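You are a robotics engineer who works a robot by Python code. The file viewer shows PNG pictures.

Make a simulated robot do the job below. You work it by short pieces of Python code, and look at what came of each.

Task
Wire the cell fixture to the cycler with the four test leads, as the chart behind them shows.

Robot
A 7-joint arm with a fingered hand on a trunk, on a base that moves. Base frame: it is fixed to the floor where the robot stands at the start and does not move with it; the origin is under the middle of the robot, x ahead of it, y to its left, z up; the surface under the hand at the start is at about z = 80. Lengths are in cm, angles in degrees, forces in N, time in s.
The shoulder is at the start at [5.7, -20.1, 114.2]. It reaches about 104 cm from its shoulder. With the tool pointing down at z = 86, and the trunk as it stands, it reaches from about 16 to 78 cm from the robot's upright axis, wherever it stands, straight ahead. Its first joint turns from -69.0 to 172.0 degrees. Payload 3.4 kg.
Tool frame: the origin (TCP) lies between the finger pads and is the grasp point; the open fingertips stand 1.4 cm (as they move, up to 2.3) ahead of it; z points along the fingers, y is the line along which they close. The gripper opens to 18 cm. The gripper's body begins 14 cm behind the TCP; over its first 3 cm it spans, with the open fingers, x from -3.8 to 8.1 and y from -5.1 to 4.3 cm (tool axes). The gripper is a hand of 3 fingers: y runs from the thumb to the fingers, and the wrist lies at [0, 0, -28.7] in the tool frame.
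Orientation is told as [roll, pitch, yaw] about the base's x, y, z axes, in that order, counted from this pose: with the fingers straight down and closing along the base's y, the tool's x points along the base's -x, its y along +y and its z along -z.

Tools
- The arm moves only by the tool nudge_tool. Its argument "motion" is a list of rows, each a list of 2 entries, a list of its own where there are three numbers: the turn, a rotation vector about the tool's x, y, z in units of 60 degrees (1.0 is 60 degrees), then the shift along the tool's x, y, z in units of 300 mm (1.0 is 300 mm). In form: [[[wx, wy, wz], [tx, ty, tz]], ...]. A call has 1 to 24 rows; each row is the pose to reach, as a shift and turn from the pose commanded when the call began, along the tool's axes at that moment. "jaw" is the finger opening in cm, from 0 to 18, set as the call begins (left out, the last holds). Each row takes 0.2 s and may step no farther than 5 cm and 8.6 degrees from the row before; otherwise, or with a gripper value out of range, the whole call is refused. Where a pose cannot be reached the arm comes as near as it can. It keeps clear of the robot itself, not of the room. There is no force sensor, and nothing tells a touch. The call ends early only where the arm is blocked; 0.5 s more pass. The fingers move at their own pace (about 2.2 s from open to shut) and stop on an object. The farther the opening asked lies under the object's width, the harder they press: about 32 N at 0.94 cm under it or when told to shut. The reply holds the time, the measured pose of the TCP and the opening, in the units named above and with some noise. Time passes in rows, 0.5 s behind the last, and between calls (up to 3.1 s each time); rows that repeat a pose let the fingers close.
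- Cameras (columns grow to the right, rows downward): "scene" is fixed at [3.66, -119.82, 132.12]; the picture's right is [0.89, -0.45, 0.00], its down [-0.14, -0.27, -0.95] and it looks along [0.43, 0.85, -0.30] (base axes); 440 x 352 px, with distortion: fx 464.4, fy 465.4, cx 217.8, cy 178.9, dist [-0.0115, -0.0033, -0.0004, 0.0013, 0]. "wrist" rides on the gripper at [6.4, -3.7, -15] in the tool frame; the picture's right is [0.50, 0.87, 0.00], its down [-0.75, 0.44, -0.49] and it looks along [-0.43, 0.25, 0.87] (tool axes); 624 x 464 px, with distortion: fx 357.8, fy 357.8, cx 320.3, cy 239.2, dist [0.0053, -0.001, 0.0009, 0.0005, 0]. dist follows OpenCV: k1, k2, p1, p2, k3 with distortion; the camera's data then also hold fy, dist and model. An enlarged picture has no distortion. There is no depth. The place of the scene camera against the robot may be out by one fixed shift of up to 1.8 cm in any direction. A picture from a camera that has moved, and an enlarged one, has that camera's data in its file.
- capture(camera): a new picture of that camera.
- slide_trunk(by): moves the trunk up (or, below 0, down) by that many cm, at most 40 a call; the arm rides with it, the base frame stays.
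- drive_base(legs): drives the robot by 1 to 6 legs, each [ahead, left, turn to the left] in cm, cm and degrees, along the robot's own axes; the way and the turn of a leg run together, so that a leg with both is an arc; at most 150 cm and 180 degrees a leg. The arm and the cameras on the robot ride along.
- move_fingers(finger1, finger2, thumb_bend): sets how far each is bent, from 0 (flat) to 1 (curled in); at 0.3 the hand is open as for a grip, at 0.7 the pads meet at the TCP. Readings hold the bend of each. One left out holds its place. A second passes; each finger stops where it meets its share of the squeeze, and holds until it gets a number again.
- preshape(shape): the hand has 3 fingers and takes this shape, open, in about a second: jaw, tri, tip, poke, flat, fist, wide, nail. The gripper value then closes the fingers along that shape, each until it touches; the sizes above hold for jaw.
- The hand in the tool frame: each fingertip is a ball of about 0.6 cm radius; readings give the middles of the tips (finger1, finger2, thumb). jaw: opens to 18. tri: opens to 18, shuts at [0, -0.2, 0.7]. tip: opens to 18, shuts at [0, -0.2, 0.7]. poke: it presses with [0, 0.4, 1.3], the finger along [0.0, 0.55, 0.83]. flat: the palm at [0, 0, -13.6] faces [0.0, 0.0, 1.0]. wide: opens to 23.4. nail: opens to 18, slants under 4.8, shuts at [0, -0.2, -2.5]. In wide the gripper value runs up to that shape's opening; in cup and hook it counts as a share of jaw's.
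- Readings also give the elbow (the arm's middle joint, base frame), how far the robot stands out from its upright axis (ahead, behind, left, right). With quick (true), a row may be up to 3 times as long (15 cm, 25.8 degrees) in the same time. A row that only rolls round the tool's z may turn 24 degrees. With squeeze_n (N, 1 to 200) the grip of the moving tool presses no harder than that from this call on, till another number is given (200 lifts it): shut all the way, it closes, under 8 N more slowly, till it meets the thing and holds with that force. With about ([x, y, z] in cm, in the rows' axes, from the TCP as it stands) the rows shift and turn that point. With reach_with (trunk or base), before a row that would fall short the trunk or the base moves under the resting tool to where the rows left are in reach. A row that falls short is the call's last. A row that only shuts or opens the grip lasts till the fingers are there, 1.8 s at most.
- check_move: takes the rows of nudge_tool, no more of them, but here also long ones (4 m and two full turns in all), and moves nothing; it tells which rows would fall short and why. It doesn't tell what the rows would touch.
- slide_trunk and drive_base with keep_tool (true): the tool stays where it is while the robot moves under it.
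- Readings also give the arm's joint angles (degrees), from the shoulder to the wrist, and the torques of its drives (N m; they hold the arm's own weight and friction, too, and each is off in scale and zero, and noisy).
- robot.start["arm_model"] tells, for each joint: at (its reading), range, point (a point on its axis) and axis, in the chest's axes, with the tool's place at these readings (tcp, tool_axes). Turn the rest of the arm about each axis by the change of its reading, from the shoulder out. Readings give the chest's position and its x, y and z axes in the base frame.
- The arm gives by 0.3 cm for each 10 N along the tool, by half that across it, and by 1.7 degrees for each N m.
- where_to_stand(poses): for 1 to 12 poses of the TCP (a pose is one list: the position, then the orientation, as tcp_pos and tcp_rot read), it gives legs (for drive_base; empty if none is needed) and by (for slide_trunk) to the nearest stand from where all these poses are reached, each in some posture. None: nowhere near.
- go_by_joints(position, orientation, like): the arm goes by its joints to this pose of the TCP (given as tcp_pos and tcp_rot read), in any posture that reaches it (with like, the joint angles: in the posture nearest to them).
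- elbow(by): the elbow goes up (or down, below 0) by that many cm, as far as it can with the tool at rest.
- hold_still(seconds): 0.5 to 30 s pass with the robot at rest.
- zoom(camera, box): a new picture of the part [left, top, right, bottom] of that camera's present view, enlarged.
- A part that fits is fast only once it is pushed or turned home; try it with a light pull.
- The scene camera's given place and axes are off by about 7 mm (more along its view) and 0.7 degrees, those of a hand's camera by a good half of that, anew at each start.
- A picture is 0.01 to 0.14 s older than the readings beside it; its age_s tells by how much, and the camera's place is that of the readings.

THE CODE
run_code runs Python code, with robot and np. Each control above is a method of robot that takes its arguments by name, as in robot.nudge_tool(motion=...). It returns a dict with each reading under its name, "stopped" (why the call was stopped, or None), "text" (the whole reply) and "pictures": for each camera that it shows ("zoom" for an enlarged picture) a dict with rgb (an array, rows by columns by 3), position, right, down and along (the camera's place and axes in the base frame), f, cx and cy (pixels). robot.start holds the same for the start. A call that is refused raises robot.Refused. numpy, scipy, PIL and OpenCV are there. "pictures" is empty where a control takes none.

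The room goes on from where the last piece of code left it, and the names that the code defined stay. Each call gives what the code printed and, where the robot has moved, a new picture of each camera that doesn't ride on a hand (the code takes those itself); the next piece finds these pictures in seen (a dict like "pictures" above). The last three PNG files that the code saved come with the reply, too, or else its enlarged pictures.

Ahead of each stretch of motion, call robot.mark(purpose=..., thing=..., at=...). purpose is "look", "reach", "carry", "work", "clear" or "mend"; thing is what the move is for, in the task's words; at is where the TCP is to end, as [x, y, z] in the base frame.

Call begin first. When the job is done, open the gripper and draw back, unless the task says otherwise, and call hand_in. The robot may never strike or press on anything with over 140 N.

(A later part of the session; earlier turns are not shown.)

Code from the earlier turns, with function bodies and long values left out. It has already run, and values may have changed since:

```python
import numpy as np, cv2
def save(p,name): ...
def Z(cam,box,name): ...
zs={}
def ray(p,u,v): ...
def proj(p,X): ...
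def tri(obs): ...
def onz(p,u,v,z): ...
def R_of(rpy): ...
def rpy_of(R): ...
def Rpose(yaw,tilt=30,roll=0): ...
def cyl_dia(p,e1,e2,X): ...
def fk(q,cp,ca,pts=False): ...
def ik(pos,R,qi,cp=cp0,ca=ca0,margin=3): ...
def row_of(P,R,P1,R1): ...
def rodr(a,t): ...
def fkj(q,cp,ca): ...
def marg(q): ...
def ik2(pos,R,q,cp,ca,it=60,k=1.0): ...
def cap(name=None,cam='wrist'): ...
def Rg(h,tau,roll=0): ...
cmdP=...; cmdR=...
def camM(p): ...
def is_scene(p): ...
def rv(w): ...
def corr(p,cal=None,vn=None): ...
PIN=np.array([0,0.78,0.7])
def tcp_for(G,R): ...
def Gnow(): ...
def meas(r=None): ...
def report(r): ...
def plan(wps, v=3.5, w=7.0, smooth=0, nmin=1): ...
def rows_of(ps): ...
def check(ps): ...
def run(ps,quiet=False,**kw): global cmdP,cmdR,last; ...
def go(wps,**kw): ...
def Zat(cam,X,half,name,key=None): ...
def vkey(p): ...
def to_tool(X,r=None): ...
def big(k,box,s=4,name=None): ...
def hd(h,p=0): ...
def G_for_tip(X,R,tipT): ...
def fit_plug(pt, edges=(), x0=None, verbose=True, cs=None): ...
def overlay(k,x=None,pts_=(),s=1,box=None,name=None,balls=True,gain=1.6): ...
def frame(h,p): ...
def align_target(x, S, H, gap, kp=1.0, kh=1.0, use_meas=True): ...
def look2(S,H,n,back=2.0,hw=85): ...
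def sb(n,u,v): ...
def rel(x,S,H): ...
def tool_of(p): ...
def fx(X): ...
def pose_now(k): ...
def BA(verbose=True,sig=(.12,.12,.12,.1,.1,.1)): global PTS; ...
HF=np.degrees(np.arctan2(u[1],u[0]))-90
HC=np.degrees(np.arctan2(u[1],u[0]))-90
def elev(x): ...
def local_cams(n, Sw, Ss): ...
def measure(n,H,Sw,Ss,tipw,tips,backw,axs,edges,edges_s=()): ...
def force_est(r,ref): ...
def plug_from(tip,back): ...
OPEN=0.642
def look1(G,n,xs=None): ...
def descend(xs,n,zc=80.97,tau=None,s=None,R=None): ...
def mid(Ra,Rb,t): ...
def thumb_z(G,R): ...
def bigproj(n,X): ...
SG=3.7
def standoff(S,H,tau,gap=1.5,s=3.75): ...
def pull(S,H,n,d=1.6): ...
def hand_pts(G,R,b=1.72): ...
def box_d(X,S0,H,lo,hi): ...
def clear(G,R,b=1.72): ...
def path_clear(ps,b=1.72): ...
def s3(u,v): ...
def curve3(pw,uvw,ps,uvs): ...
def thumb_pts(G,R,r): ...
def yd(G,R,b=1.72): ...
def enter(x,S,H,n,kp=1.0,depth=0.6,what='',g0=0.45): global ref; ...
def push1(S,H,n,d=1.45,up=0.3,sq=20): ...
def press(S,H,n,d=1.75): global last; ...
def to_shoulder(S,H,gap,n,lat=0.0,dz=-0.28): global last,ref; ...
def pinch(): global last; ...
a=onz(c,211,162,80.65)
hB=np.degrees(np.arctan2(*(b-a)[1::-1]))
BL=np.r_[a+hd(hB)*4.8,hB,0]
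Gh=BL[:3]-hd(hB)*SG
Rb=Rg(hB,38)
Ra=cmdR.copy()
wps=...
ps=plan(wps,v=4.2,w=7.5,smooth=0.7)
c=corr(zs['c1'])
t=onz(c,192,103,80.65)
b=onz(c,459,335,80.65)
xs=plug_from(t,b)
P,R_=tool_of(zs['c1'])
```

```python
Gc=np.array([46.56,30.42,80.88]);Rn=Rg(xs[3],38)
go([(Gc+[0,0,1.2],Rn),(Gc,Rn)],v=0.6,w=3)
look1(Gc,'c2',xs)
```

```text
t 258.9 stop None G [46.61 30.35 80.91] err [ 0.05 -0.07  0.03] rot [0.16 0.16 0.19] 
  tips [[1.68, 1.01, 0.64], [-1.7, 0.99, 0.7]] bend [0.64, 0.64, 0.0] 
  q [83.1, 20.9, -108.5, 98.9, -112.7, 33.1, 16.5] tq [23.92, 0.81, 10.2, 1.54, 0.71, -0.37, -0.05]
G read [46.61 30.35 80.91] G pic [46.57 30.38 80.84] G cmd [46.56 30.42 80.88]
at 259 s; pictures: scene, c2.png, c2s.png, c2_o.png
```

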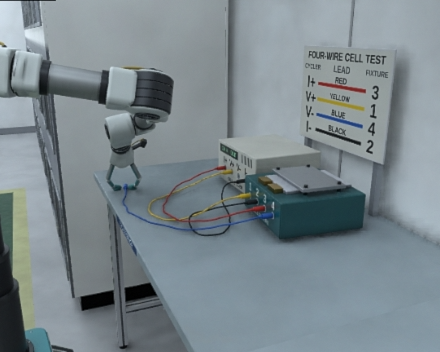

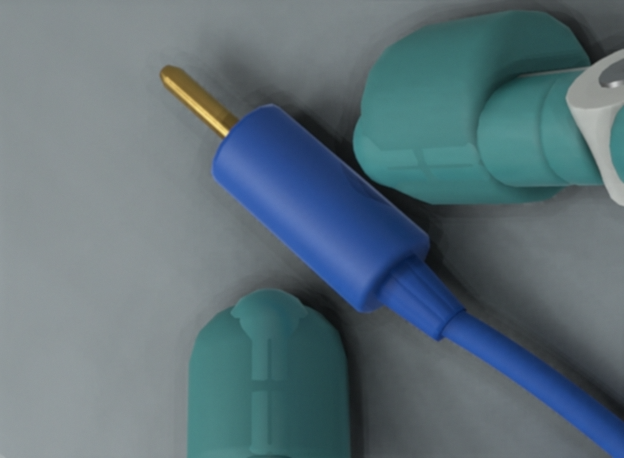

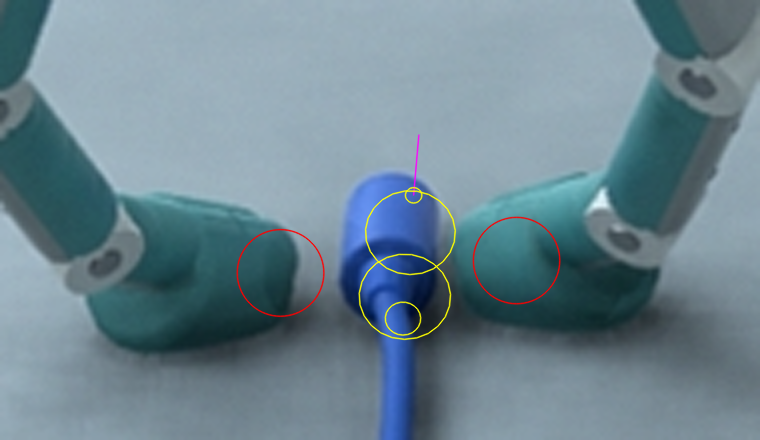

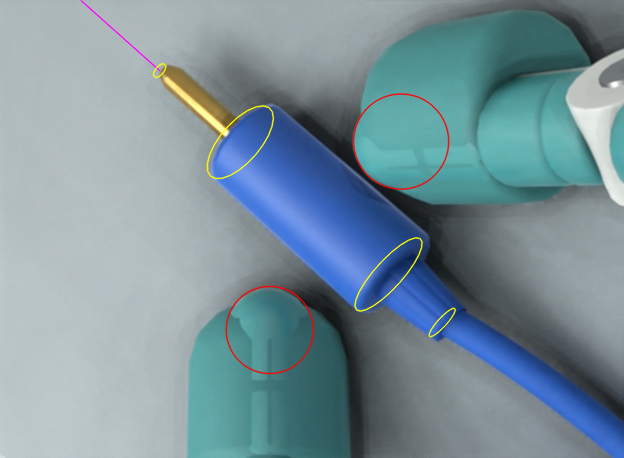

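```python
last=robot.move_fingers(finger1=0.70,finger2=0.70);report(last)
look1(Gc,'c3',xs)
```

```text
t 260.1 stop None G [46.66 30.34 80.92] err [ 0.1  -0.08  0.04] rot [0.16 0.16 0.19] 
  tips [[1.2, 0.71, 0.9], [-0.9, 0.43, 0.82]] bend [0.66, 0.68, 0.0] 
  q [83.2, 20.9, -108.5, 98.9, -112.6, 33.1, 16.4] tq [23.22, -0.19, 10.42, 1.69, 0.63, -0.4, -0.06]
G read [46.66 30.34 80.92] G pic [46.62 30.37 80.85] G cmd [46.56 30.42 80.88]
at 260 s; pictures: scene, c3.png, c3s.png, c3_o.png
```

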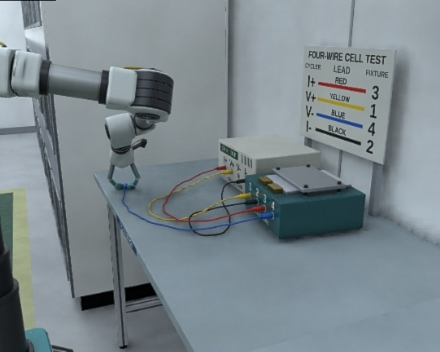

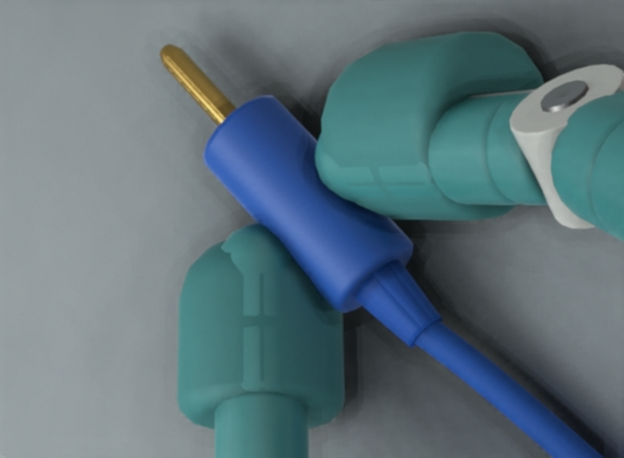

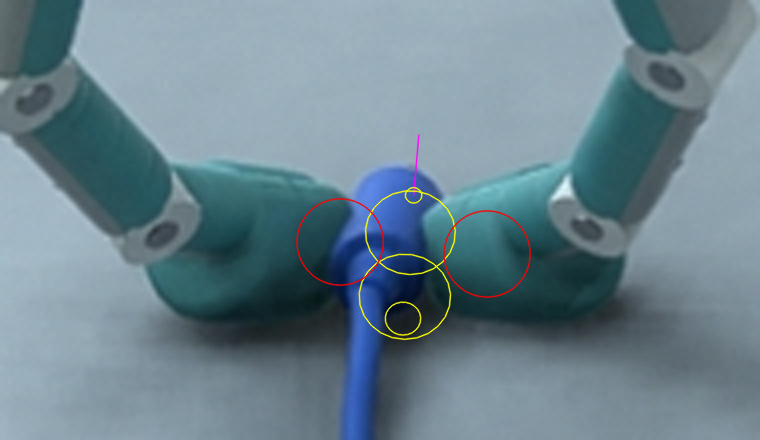

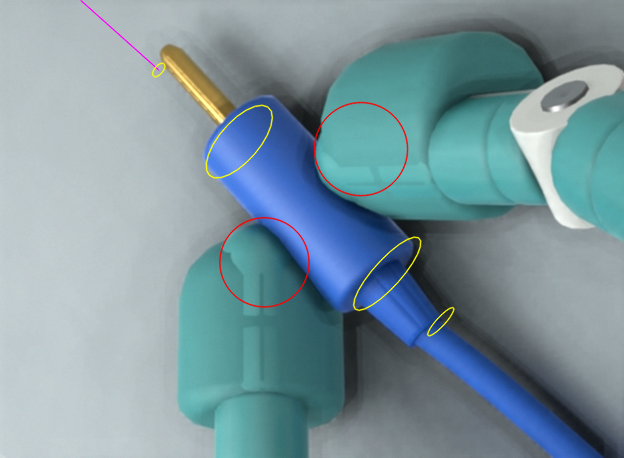

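```python
S=np.array(PTS['V-']);H=HC
Gt,Rt_=standoff(S,H,37,gap=1.6,s=3.8)
robot.mark(purpose='carry',thing='blue lead left plug to cycler socket V-',at=tcp_for(Gt,Rt_).tolist())
go([(Gnow()+[0.05,-0.25,2.5],cmdR)],v=0.9,squeeze_n=12)
look1(Gnow(),'c4')
zs['all']=Z('scene',[105,155,275,250],'all.png')
```

```text
t 261.4 stop None G [46.58 30.11 83.62] err [-0.03 -0.06  0.24] rot [0.16 0.16 0.19] 
  tips [[1.09, 0.86, 0.93], [-0.9, 0.43, 0.82]] bend [0.66, 0.68, 0.0] 
  q [86.1, 21.9, -108.1, 101.4, -110.6, 34.4, 16.9] tq [23.67, 0.32, 10.84, 1.42, 0.75, -0.23, -0.05]
G read [46.58 30.11 83.62] G pic [46.31 30.05 83.42] G cmd [46.61 30.17 83.38]
at 261 s; pictures: scene, c4s.png, c4_o.png, all.png
```

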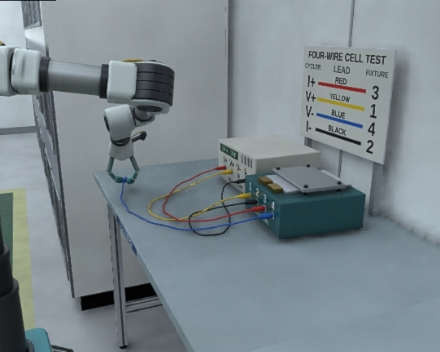

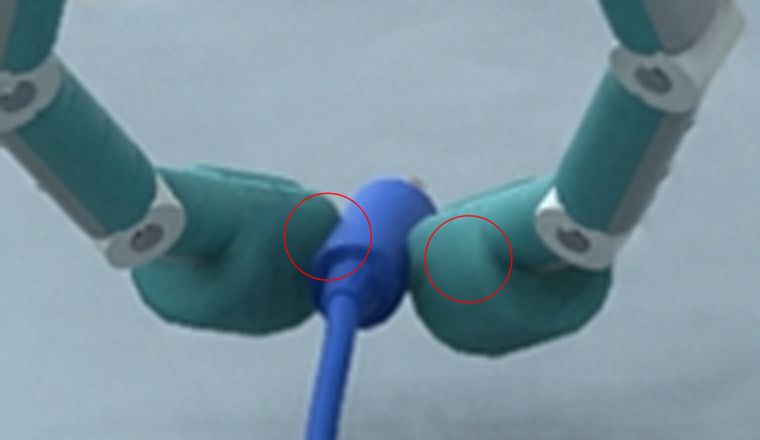

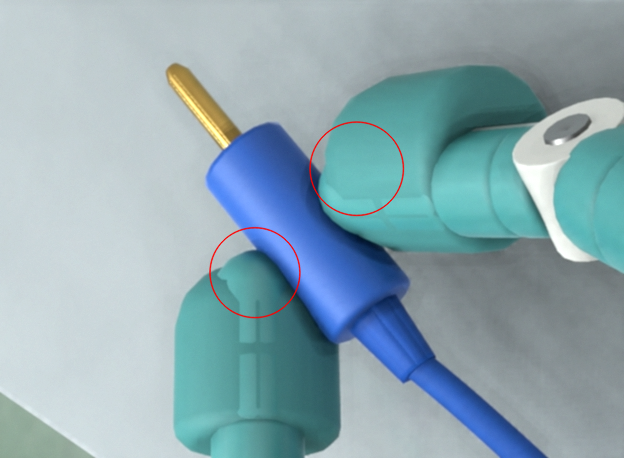

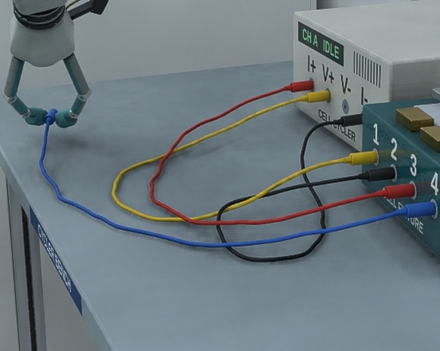

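```python
cw=corr(zs['c4']);cs_=corr(zs['c4s'])
x=fit_plug([('c4',171,66,0),('c4',420,371,5.8),('c4s',*sb('c4s',422,178),0),('c4s',*sb('c4s',342,300),5.8)],[('c4',278,125,.65),('c4',207,180,.65),('c4',408,285,.65),('c4',335,342,.65)])
elev(x)
P,R_=tool_of(zs['c4']);print('hand heading',np.degrees(np.arctan2(R_[1,2],R_[0,2])))
c=corr(zs['all'])
for nm,pts in [('red',[(290,88,85.7),(240,105,84),(185,130,81.5),(152,185,80.3)]),('yel',[(305,98,85.7),(260,112,84),(200,138,81),(115,190,80.2)]),('blue',[(42,160,80.3),(60,198,80.2),(130,228,80.2),(225,246,80.4)])]:
    print(nm,[onz(c,*p).round(1).tolist() for p in pts])
Ra=cmdR.copy();Rt_=Rg(HC+3,37)
Gt=S-hd(H)*(1.7+3.75)+[0,0.15,0.25]
wps=[(np.array([49,26,86.2]),mid(Ra,Rt_,0.2)),(np.array([58,16.5,88.3]),mid(Ra,Rt_,0.65)),(np.array([68,11.2,88.3]),mid(Ra,Rt_,0.97)),(Gt,Rt_)]
ps=plan(wps,v=2.0,w=6,smooth=0.8)
print(len(ps),check(ps),path_clear(ps),Gt)
```

```text
tip [48.07 33.11 83.6 ] heading 62.6 pitch 0.4 rms 0.049
  ball along 3.10 left -1.12 up -0.19
  ball along 3.16 left 0.89 up 0.17
hand heading 72.24244077022158
red [[77.4, 21.1, 85.7], [70.3, 22.0, 84.0], [62.3, 22.5, 81.5], [52.0, 8.0, 80.3]]
yel [[77.0, 15.9, 85.7], [71.3, 17.9, 84.0], [63.3, 19.8, 81.0], [47.6, 8.8, 80.2]]
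blue [[42.8, 22.9, 80.3], [41.0, 9.2, 80.2], [45.2, -3.1, 80.2], [52.2, -12.8, 80.4]]
20 every row is in reach {'f1': 4.7, 'f2': 4.9, 'thumb': 1.1, 'cam': 11.8, 'palm': 12.5} [74.3  10.46 86.02]
at 261 s; pictures: scene
```

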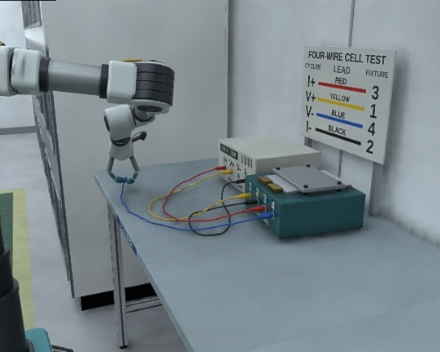

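```python
wps=[(np.array([49,25.5,85.6]),mid(Ra,Rt_,0.2)),(np.array([58,15.5,87.0]),mid(Ra,Rt_,0.65)),(np.array([68,11.0,86.9]),mid(Ra,Rt_,0.97)),(Gt,Rt_)]
ps=plan(wps,v=2.0,w=6,smooth=0.8)
pc=path_clear(ps);print(len(ps),pc)
assert min(pc.values())>0.6
run(ps,squeeze_n=12)
look2(S,H,'c5')
```

```text
20 {'f1': 4.7, 'f2': 4.9, 'thumb': 1.1, 'cam': 11.8, 'palm': 12.5}
t 265.9 stop None G [74.19 10.26 86.32] err [-0.1 -0.2  0.3] rot [-0.09  0.2  -0.11] 
  tips [[1.09, 0.86, 0.93], [-0.9, 0.43, 0.82]] bend [0.66, 0.68, 0.0] 
  q [83.3, 21.3, -92.9, 77.3, -131.1, 65.6, 68.5] tq [27.83, 0.35, 10.86, 1.18, 0.06, 0.01, 0.04]
box (125, 123, 315, 233) S wrist [224.93 147.02] S scene big [509.28 208.17]
at 266 s; pictures: scene, c5s.png, c5.png
```

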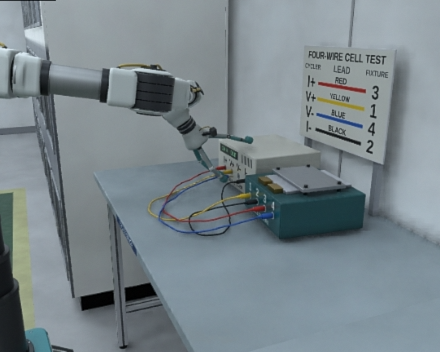

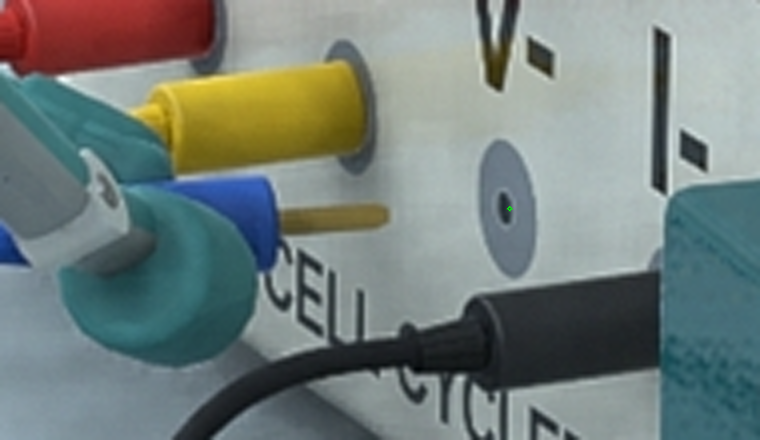

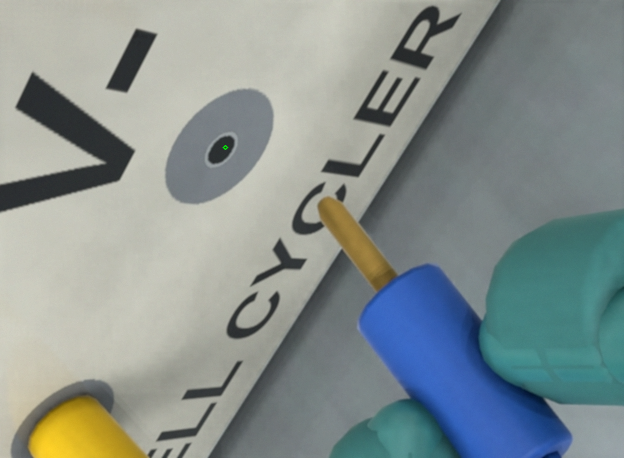

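```python
S,x=measure('c5',H,(221,149),(506,208),(322,199),(390,215),None,[(282,222)],[(440,267),(480,321),(571,436),(360,330),(410,396)],[(262,176),(170,181),(268,269)])
Zat('wrist',Gnow()+hd(H)*0.5,130,'c5b')
```

```text
tip [77.58  9.47 86.07] heading -12.9 pitch -1.2 rms 0.016
gap 2.10 left -0.63 up 0.32  dyaw -8.0 pitch -1.2
  ball along 3.20 left -1.04 up -0.05
  ball along 3.31 left 0.96 up 0.29
at 266 s; pictures: c5b.png
```

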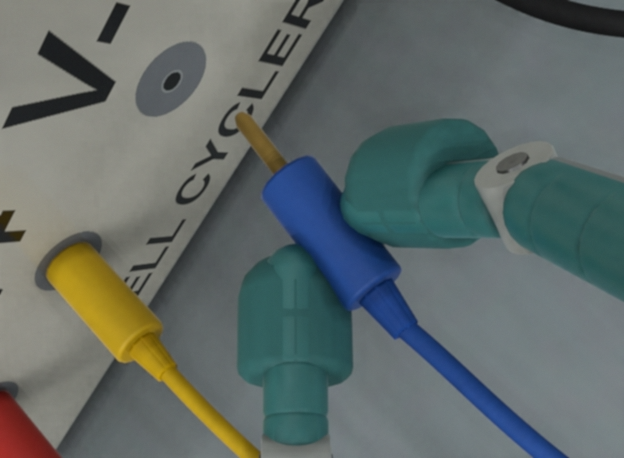

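```python
g,R=align_target(x,S,H,0.6,0.0,1.0,False)
g=g+[0,-0.08,0.12]   # half of the present servo error is expected to fade
print(g-Gnow(),g,clear(g,R))
go([(g,R)],v=0.55,w=2.5)
look2(S,H,'c6')
```

```text
[ 1.44 -0.05 -0.2 ] [75.74 10.41 85.82] {'f1': np.float64(3.1), 'f2': np.float64(3.7), 'thumb': np.float64(0.9), 'cam': np.float64(9.7), 'palm': np.float64(11.0)}
t 267.7 stop None G [75.7  10.42 86.03] err [-0.04  0.01  0.21] rot [ 0.12 -0.19 -0.01] 
  tips [[1.09, 0.86, 0.93], [-0.9, 0.43, 0.82]] bend [0.66, 0.68, 0.0] 
  q [82.9, 22.8, -93.3, 74.4, -127.4, 57.7, 57.7] tq [27.24, 0.81, 10.89, 1.17, 0.27, -0.07, 0.0]
box (130, 123, 320, 233) S wrist [230.86 126.18] S scene big [509.87 208.2 ]
at 268 s; pictures: scene, c6s.png, c6.png
```

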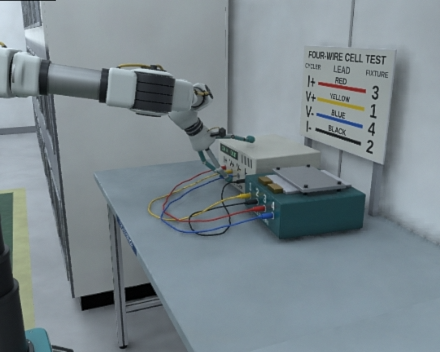

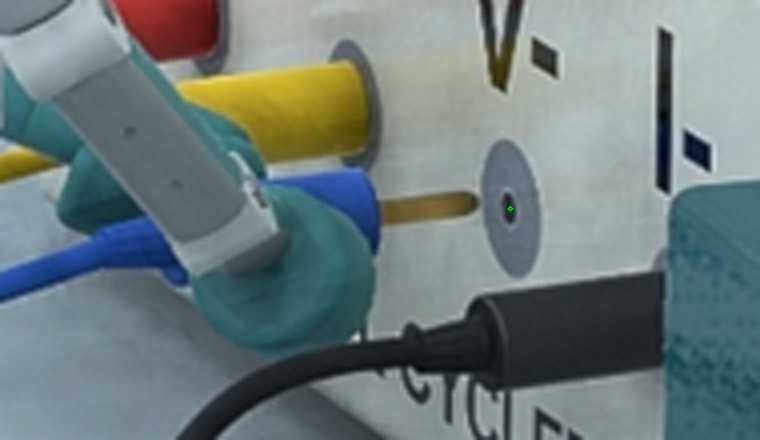

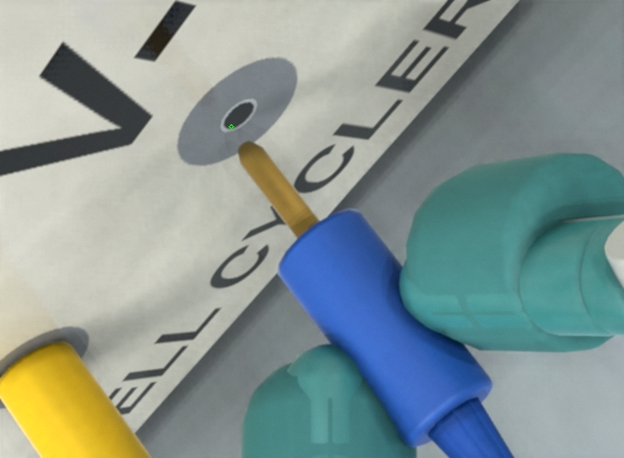

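```python
S,x=measure('c6',H,(239,115),(510,208),(243,144),(479,201),None,[(383,212),(100,247)],[(359,213),(402,266),(492,381),(280,272),(333,345),(410,441)],[(362,169),(280,177),(168,280)])
```

```text
tip [79.22  9.91 85.94] heading -4.9 pitch -0.4 rms 0.017
gap 0.40 left 0.18 up 0.11  dyaw 0.0 pitch -0.4
  ball along 3.27 left -0.84 up -0.16
  ball along 3.38 left 1.16 up 0.19
at 268 s; pictures: none, as the robot has not moved
```

```python
enter(x,S,H,'c7',0.0,what='blue lead left plug into cycler socket V-',g0=0.28)
```

```text
t 269.3 stop None G [76.8  10.16 85.79] err [0.08 0.01 0.08] rot [0.2  0.02 0.  ] 
  tips [[1.09, 0.86, 0.93], [-0.9, 0.43, 0.82]] bend [0.66, 0.68, 0.0] 
  q [82.6, 22.4, -93.0, 72.1, -126.6, 56.7, 55.8] tq [27.77, 0.8, 10.56, 0.42, 0.26, -0.25, 0.03]
F [ 1.26  0.37 -0.76]
box (128, 121, 318, 231) S wrist [220.42 113.37] S scene big [544.14 204.31]
at 269 s; pictures: scene, c7s.png, c7.png
```

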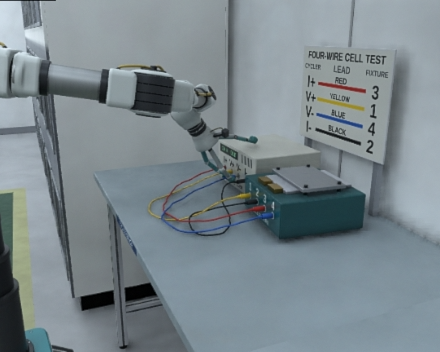

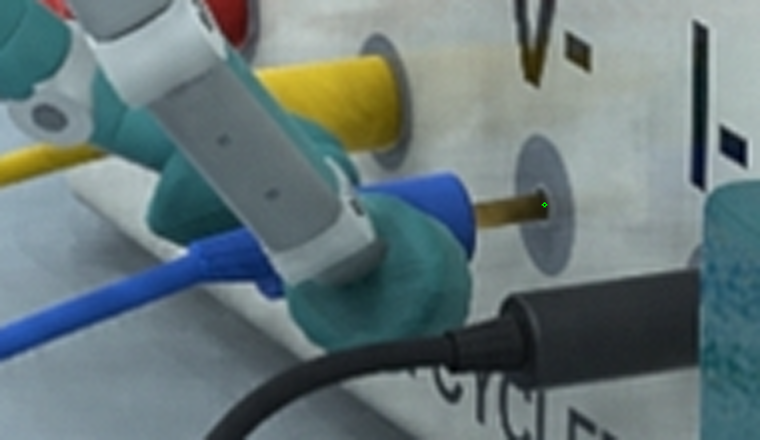

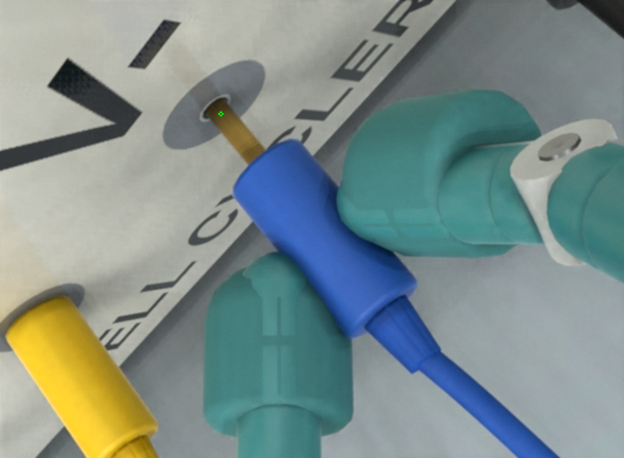

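```python
push1(S,H,'c8',1.4,0.25,16)
```

```text
t 270.7 stop None G [77.88 10.07 85.94] err [-0.24  0.04 -0.02] rot [ 0.19  0.12 -0.1 ] 
  tips [[1.09, 1.3, 1.04], [-1.04, 0.63, 0.78]] bend [0.66, 0.68, 0.0] 
  q [82.5, 21.3, -92.4, 68.8, -125.1, 55.9, 53.1] tq [30.87, 1.68, 11.33, -1.09, -0.76, -0.88, -0.02]
F [6.23 0.13 0.42]
box (128, 121, 318, 231) S wrist [217.06 108.42] S scene big [544.14 204.31]
at 271 s; pictures: scene, c8s.png, c8.png
```

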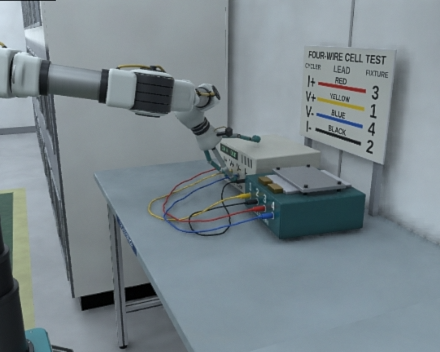

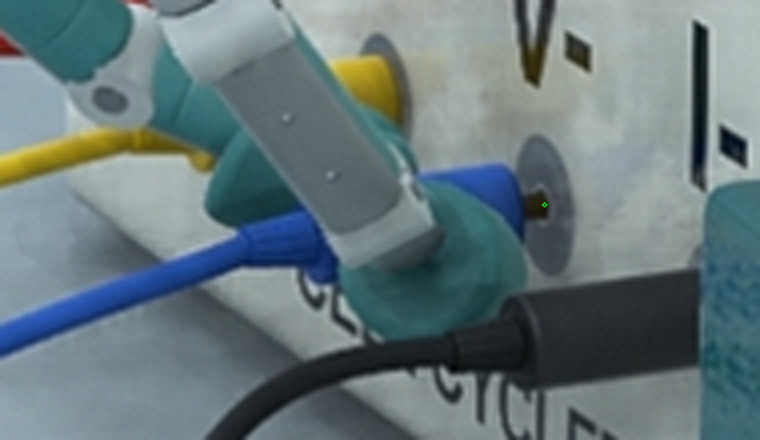

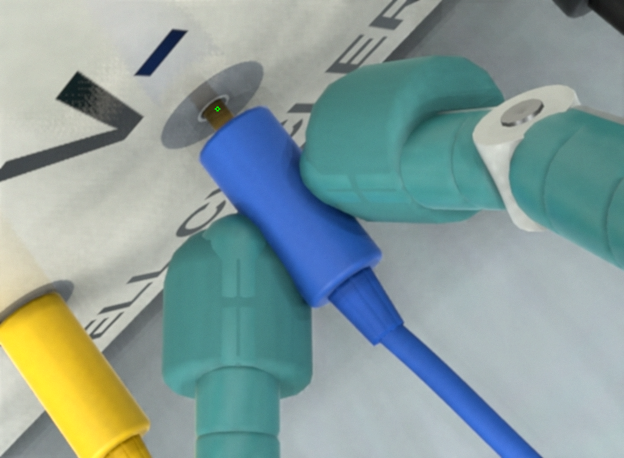

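```python
Sm=(S+np.array(PTS['V-']))/2;print(Sm)
for tau in (36,37,38): print(tau,clear(Sm-hd(H)*3.55+[0,0,-0.62],Rg(H,tau-1)))
last=robot.move_fingers(finger1=OPEN,finger2=OPEN)
Gb=Sm-hd(H)*(0.45+4.02)+[0,0,-0.28]
go([(Gb,Rg(H,38))],v=0.8,w=4,squeeze_n=20);ref=last
look2(Sm,H,'c9',3.0,100);pose_now('c9')
```

```text
[79.67  9.77 85.8 ]
36 {'f1': np.float64(3.0), 'f2': np.float64(3.0), 'thumb': np.float64(-0.1), 'cam': np.float64(9.8), 'palm': np.float64(10.1)}
37 {'f1': np.float64(3.0), 'f2': np.float64(3.0), 'thumb': np.float64(0.1), 'cam': np.float64(10.0), 'palm': np.float64(10.3)}
38 {'f1': np.float64(3.0), 'f2': np.float64(3.0), 'thumb': np.float64(0.3), 'cam': np.float64(10.2), 'palm': np.float64(10.4)}
t 273.2 stop None G [75.11 10.14 85.45] err [-0.1  -0.02 -0.07] rot [0.22 0.18 0.19] 
  tips [[1.66, 1.02, 0.64], [-1.73, 0.99, 0.66]] bend [0.64, 0.64, 0.0] 
  q [82.6, 19.6, -93.3, 74.6, -132.9, 65.4, 71.3] tq [27.1, 0.21, 10.99, 1.08, 0.18, 0.04, 0.0]
box (126, 122, 316, 232) S wrist [191.89 121.92] S scene big [577.33 200.37]
G read [75.11 10.14 85.45] G pic [75.07 10.23 85.55] G cmd [75.22 10.15 85.52]
at 273 s; pictures: scene, c9s.png, c9.png
```

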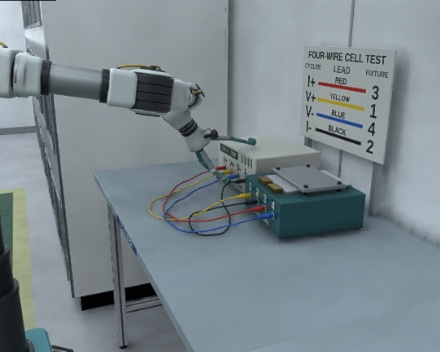

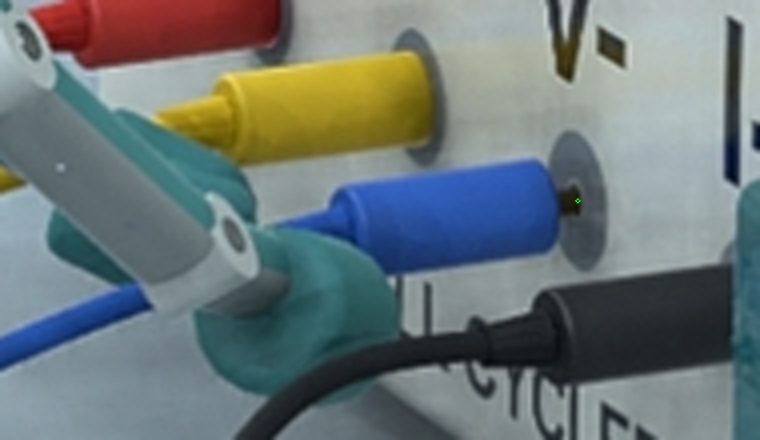

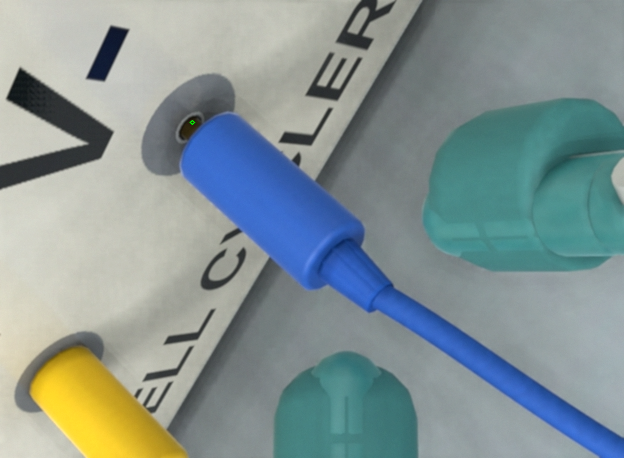

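```python
press(Sm,H,'c10',1.8)
```

```text
t 274.4 stop None G [75.1  10.28 85.61] err [-0.11  0.12  0.09] rot [0.22 0.28 0.29] 
  tips [[0.83, 0.18, 0.79], [-0.64, 0.27, 0.74]] bend [0.69, 0.7, 0.0] 
  q [82.6, 19.6, -93.3, 74.7, -132.8, 65.4, 71.2] tq [28.5, 1.74, 10.99, 0.14, -0.4, -0.23, -0.03]
t 276.3 stop None G [76.29 10.09 85.61] err [-0.7   0.09  0.04] rot [0.16 0.69 0.29] 
  tips [[0.91, 0.32, 0.88], [-0.64, 0.27, 0.74]] bend [0.68, 0.69, 0.0] 
  q [82.3, 18.4, -92.6, 70.5, -131.2, 64.0, 68.0] tq [34.71, 4.72, 12.96, -4.61, -3.67, -1.67, -0.08]
F [18.12 -1.05  0.09]
box (126, 122, 316, 232) S wrist [183.94 116.8 ] S scene big [577.33 200.37]
at 276 s; pictures: scene, c10s.png, c10.png
```

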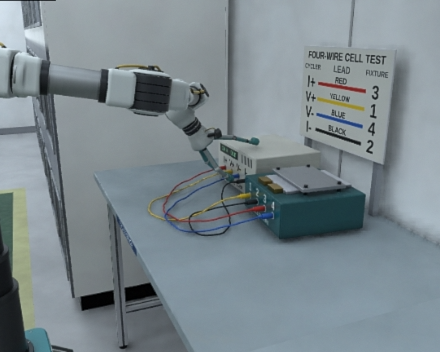

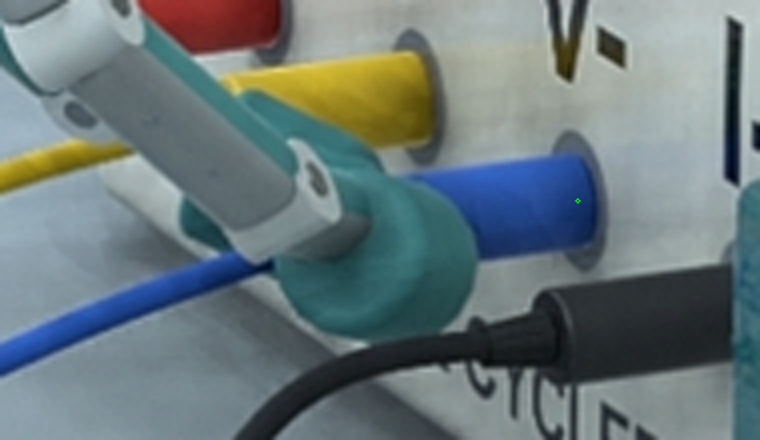

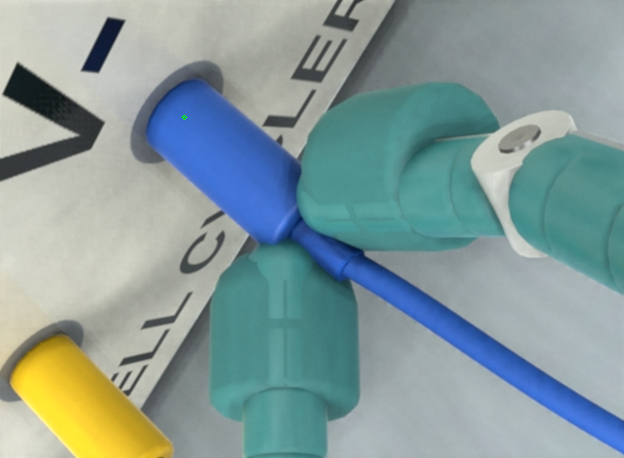

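```python
pull(Sm,H,'c11',1.6)
```

```text
t 277.9 stop None G [75.48 10.18 85.65] err [0.06 0.04 0.08] rot [0.21 0.08 0.09] 
  tips [[0.35, -1.52, 0.38], [-0.52, 0.85, 0.8]] bend [0.73, 0.69, 0.0] 
  q [82.4, 19.4, -92.9, 73.9, -132.8, 65.2, 70.6] tq [28.2, 2.04, 10.3, 0.83, -0.17, 0.04, 0.01]
F [ 1.09 -0.7   0.29]
box (126, 122, 316, 232) S wrist [191.15 121.01] S scene big [577.33 200.37]
at 278 s; pictures: scene, c11s.png, c11.png
```

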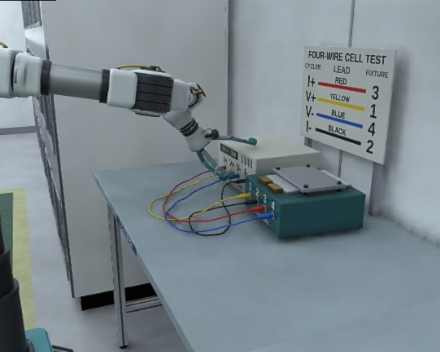

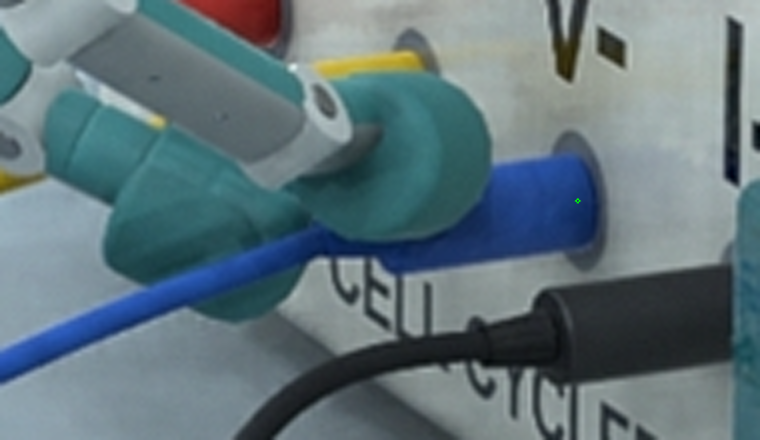

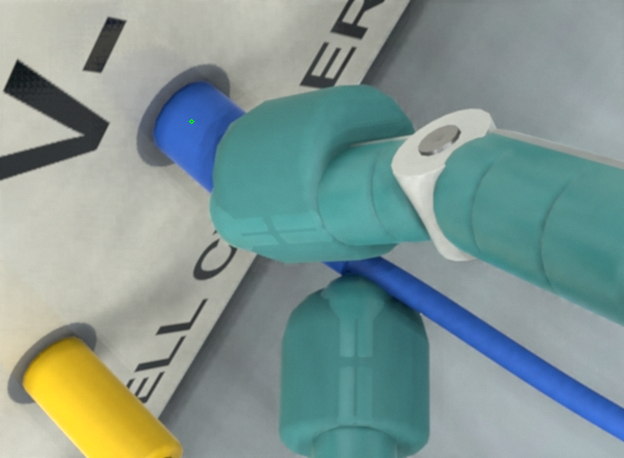

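```python
Gend=np.array([60.,3,104]);Rend=Rg(-8,34)
robot.mark(purpose='clear',thing='blue lead left plug',at=tcp_for(Gend,Rend).tolist())
last=robot.move_fingers(finger1=0.63,finger2=0.63);report(last)
ps=plan([(Gnow()+[-0.8,0,3],cmdR),(Gnow()+[-4,-0.5,8.5],cmdR)],v=2.5,w=5,smooth=0.4)
print(path_clear(ps));run(ps)
zs['w1']=robot.capture(camera='wrist')['pictures']['wrist'];save(zs['w1'],'w1.png')
zs['cy']=Z('scene',[212,158,252,190],'cy.png')
zs['fx']=Z('scene',[232,186,282,226],'fx.png')
```

```text
t 279.0 stop None G [75.55 10.05 85.54] err [ 0.13 -0.09 -0.03] rot [0.21 0.08 0.09] 
  tips [[1.97, 1.22, 0.7], [-1.78, 1.16, 0.81]] bend [0.63, 0.63, 0.0] 
  q [82.5, 19.5, -92.9, 73.9, -132.8, 65.3, 70.6] tq [27.41, 0.14, 10.51, 0.76, 0.16, -0.02, -0.03]
{'f1': 4.0, 'f2': 4.0, 'thumb': 2.0, 'cam': 12.1, 'palm': 12.3}
t 280.5 stop None G [71.32  9.61 94.24] err [-0.09 -0.03  0.17] rot [0.32 0.17 0.09] 
  tips [[1.97, 1.22, 0.7], [-1.78, 1.16, 0.81]] bend [0.63, 0.63, 0.0] 
  q [89.9, 24.5, -91.6, 87.3, -128.0, 74.3, 73.6] tq [27.11, 0.13, 11.64, 0.32, 0.29, 0.06, -0.01]
at 280 s; pictures: scene, w1.png, cy.png, fx.png
```

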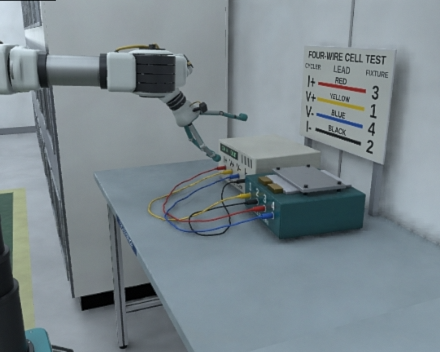

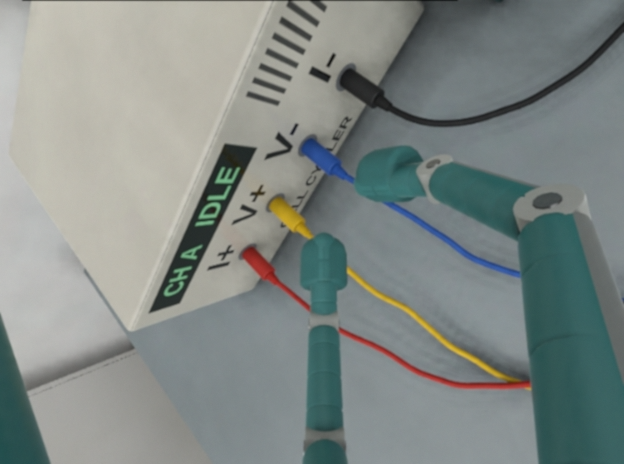

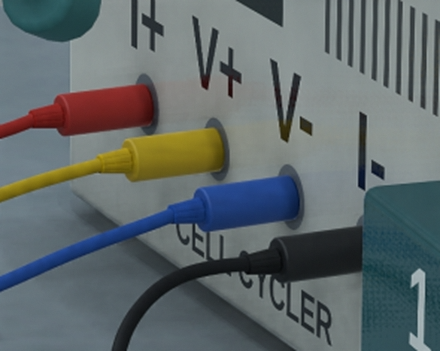

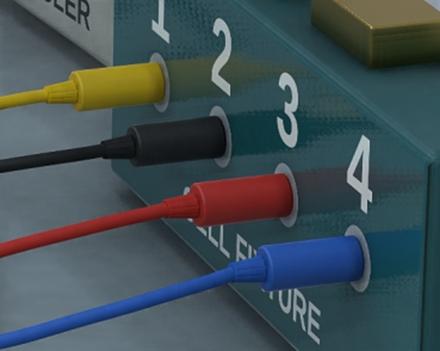

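```python
zs['w2']=Z('wrist',[270,45,430,185],'w2.png')
zs['chart']=Z('scene',[292,40,402,170],'chart.png')
# seat check: rear shoulder of each cycler plug should lie 3.0 cm before its socket
c=corr(zs['cy'])
for k,uv in [('I+',(60,114)),('V+',(128,161)),('V-',(198,211)),('I-',(275,259))]:
    S_=np.array(PTS[k]);o,d=ray(c,*uv)
    s_=np.linalg.lstsq(np.c_[-hd(HC),-d],o-S_,rcond=None)[0][0];print(k,round(s_,2))
c=corr(zs['fx'])
for k,uv in [('f1',(74,92)),('f2',(132,146)),('f3',(197,205)),('f4',(265,269))]:
    S_=np.array(PTS[k]);o,d=ray(c,*uv)
    s_=np.linalg.lstsq(np.c_[-hd(HF),-d],o-S_,rcond=None)[0][0];print(k,round(s_,2))
```

```text
I+ 3.09
V+ 3.07
V- 3.11
I- 3.06
f1 3.06
f2 3.06
f3 2.98
f4 2.98
at 280 s; pictures: w2.png, chart.png
```

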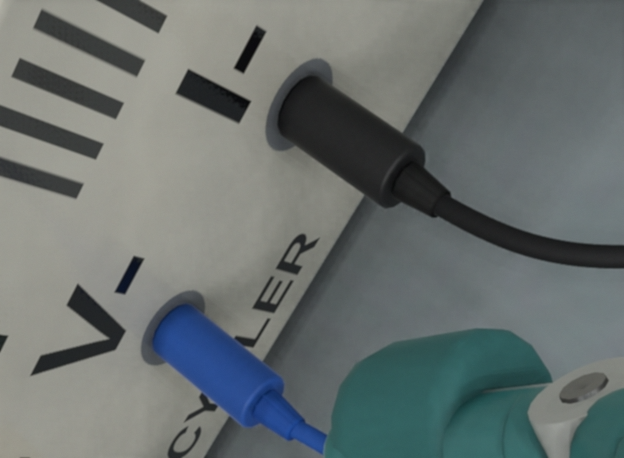

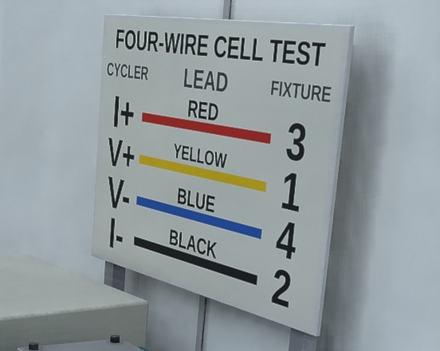

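```python
ps=plan([(np.array([58.,5,105]),Rg(-6,34))],v=2.2,w=4,smooth=0)
print(len(ps));run(ps,jaw=18)
print(last['fingertips'],last.get('opening'))
zs['w3']=robot.capture(camera='wrist')['pictures']['wrist'];save(zs['w3'],'w3.png')
zs['fin']=Z('scene',[140,140,290,250],'fin.png')
zs['fin2']=Z('scene',[210,158,290,226],'fin2.png')
```

```text
10
t 282.9 stop None G [ 57.93   4.87 105.  ] err [-0.06 -0.13  0.  ] rot [-0.09  0.11 -0.  ] 
  tips [[8.42, 4.77, 0.61], [-8.22, 4.81, 0.78]] bend [0.3, 0.3, 0.3] 
  q [100.4, 36.3, -86.1, 111.5, -114.2, 90.4, 79.9] tq [22.53, -0.25, 10.51, -1.15, 0.3, 0.17, -0.02]
[[8.42, 4.77, 0.61], [-8.22, 4.81, 0.78], [0.01, -9.64, 0.66]] None
at 283 s; pictures: scene, w3.png, fin.png, fin2.png
```

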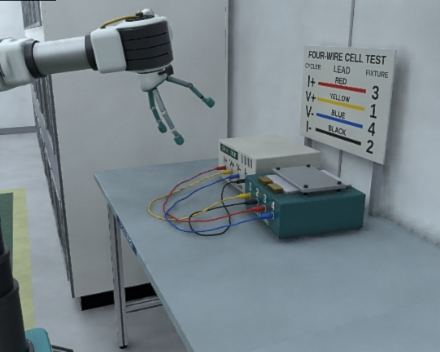

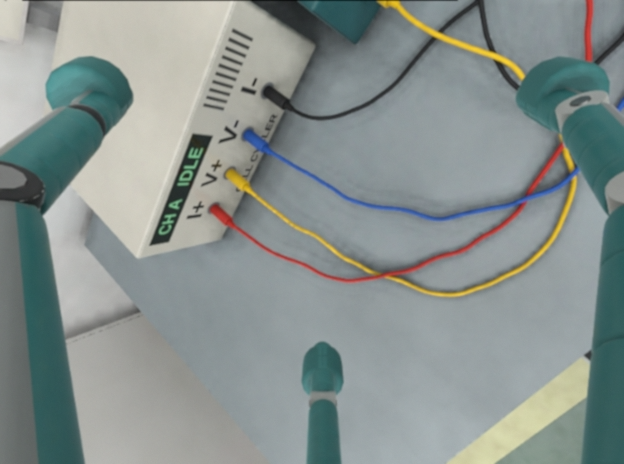

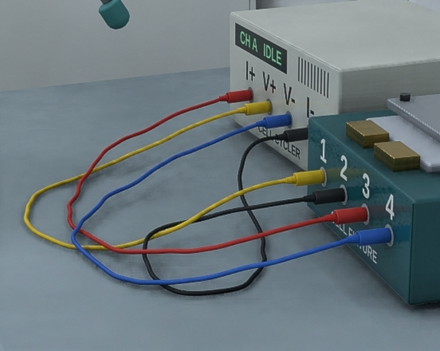

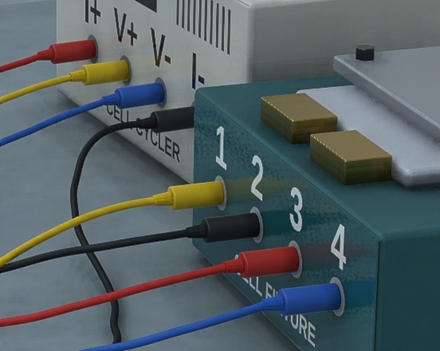

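Request:
hand_in()

```text
Handed in.
```

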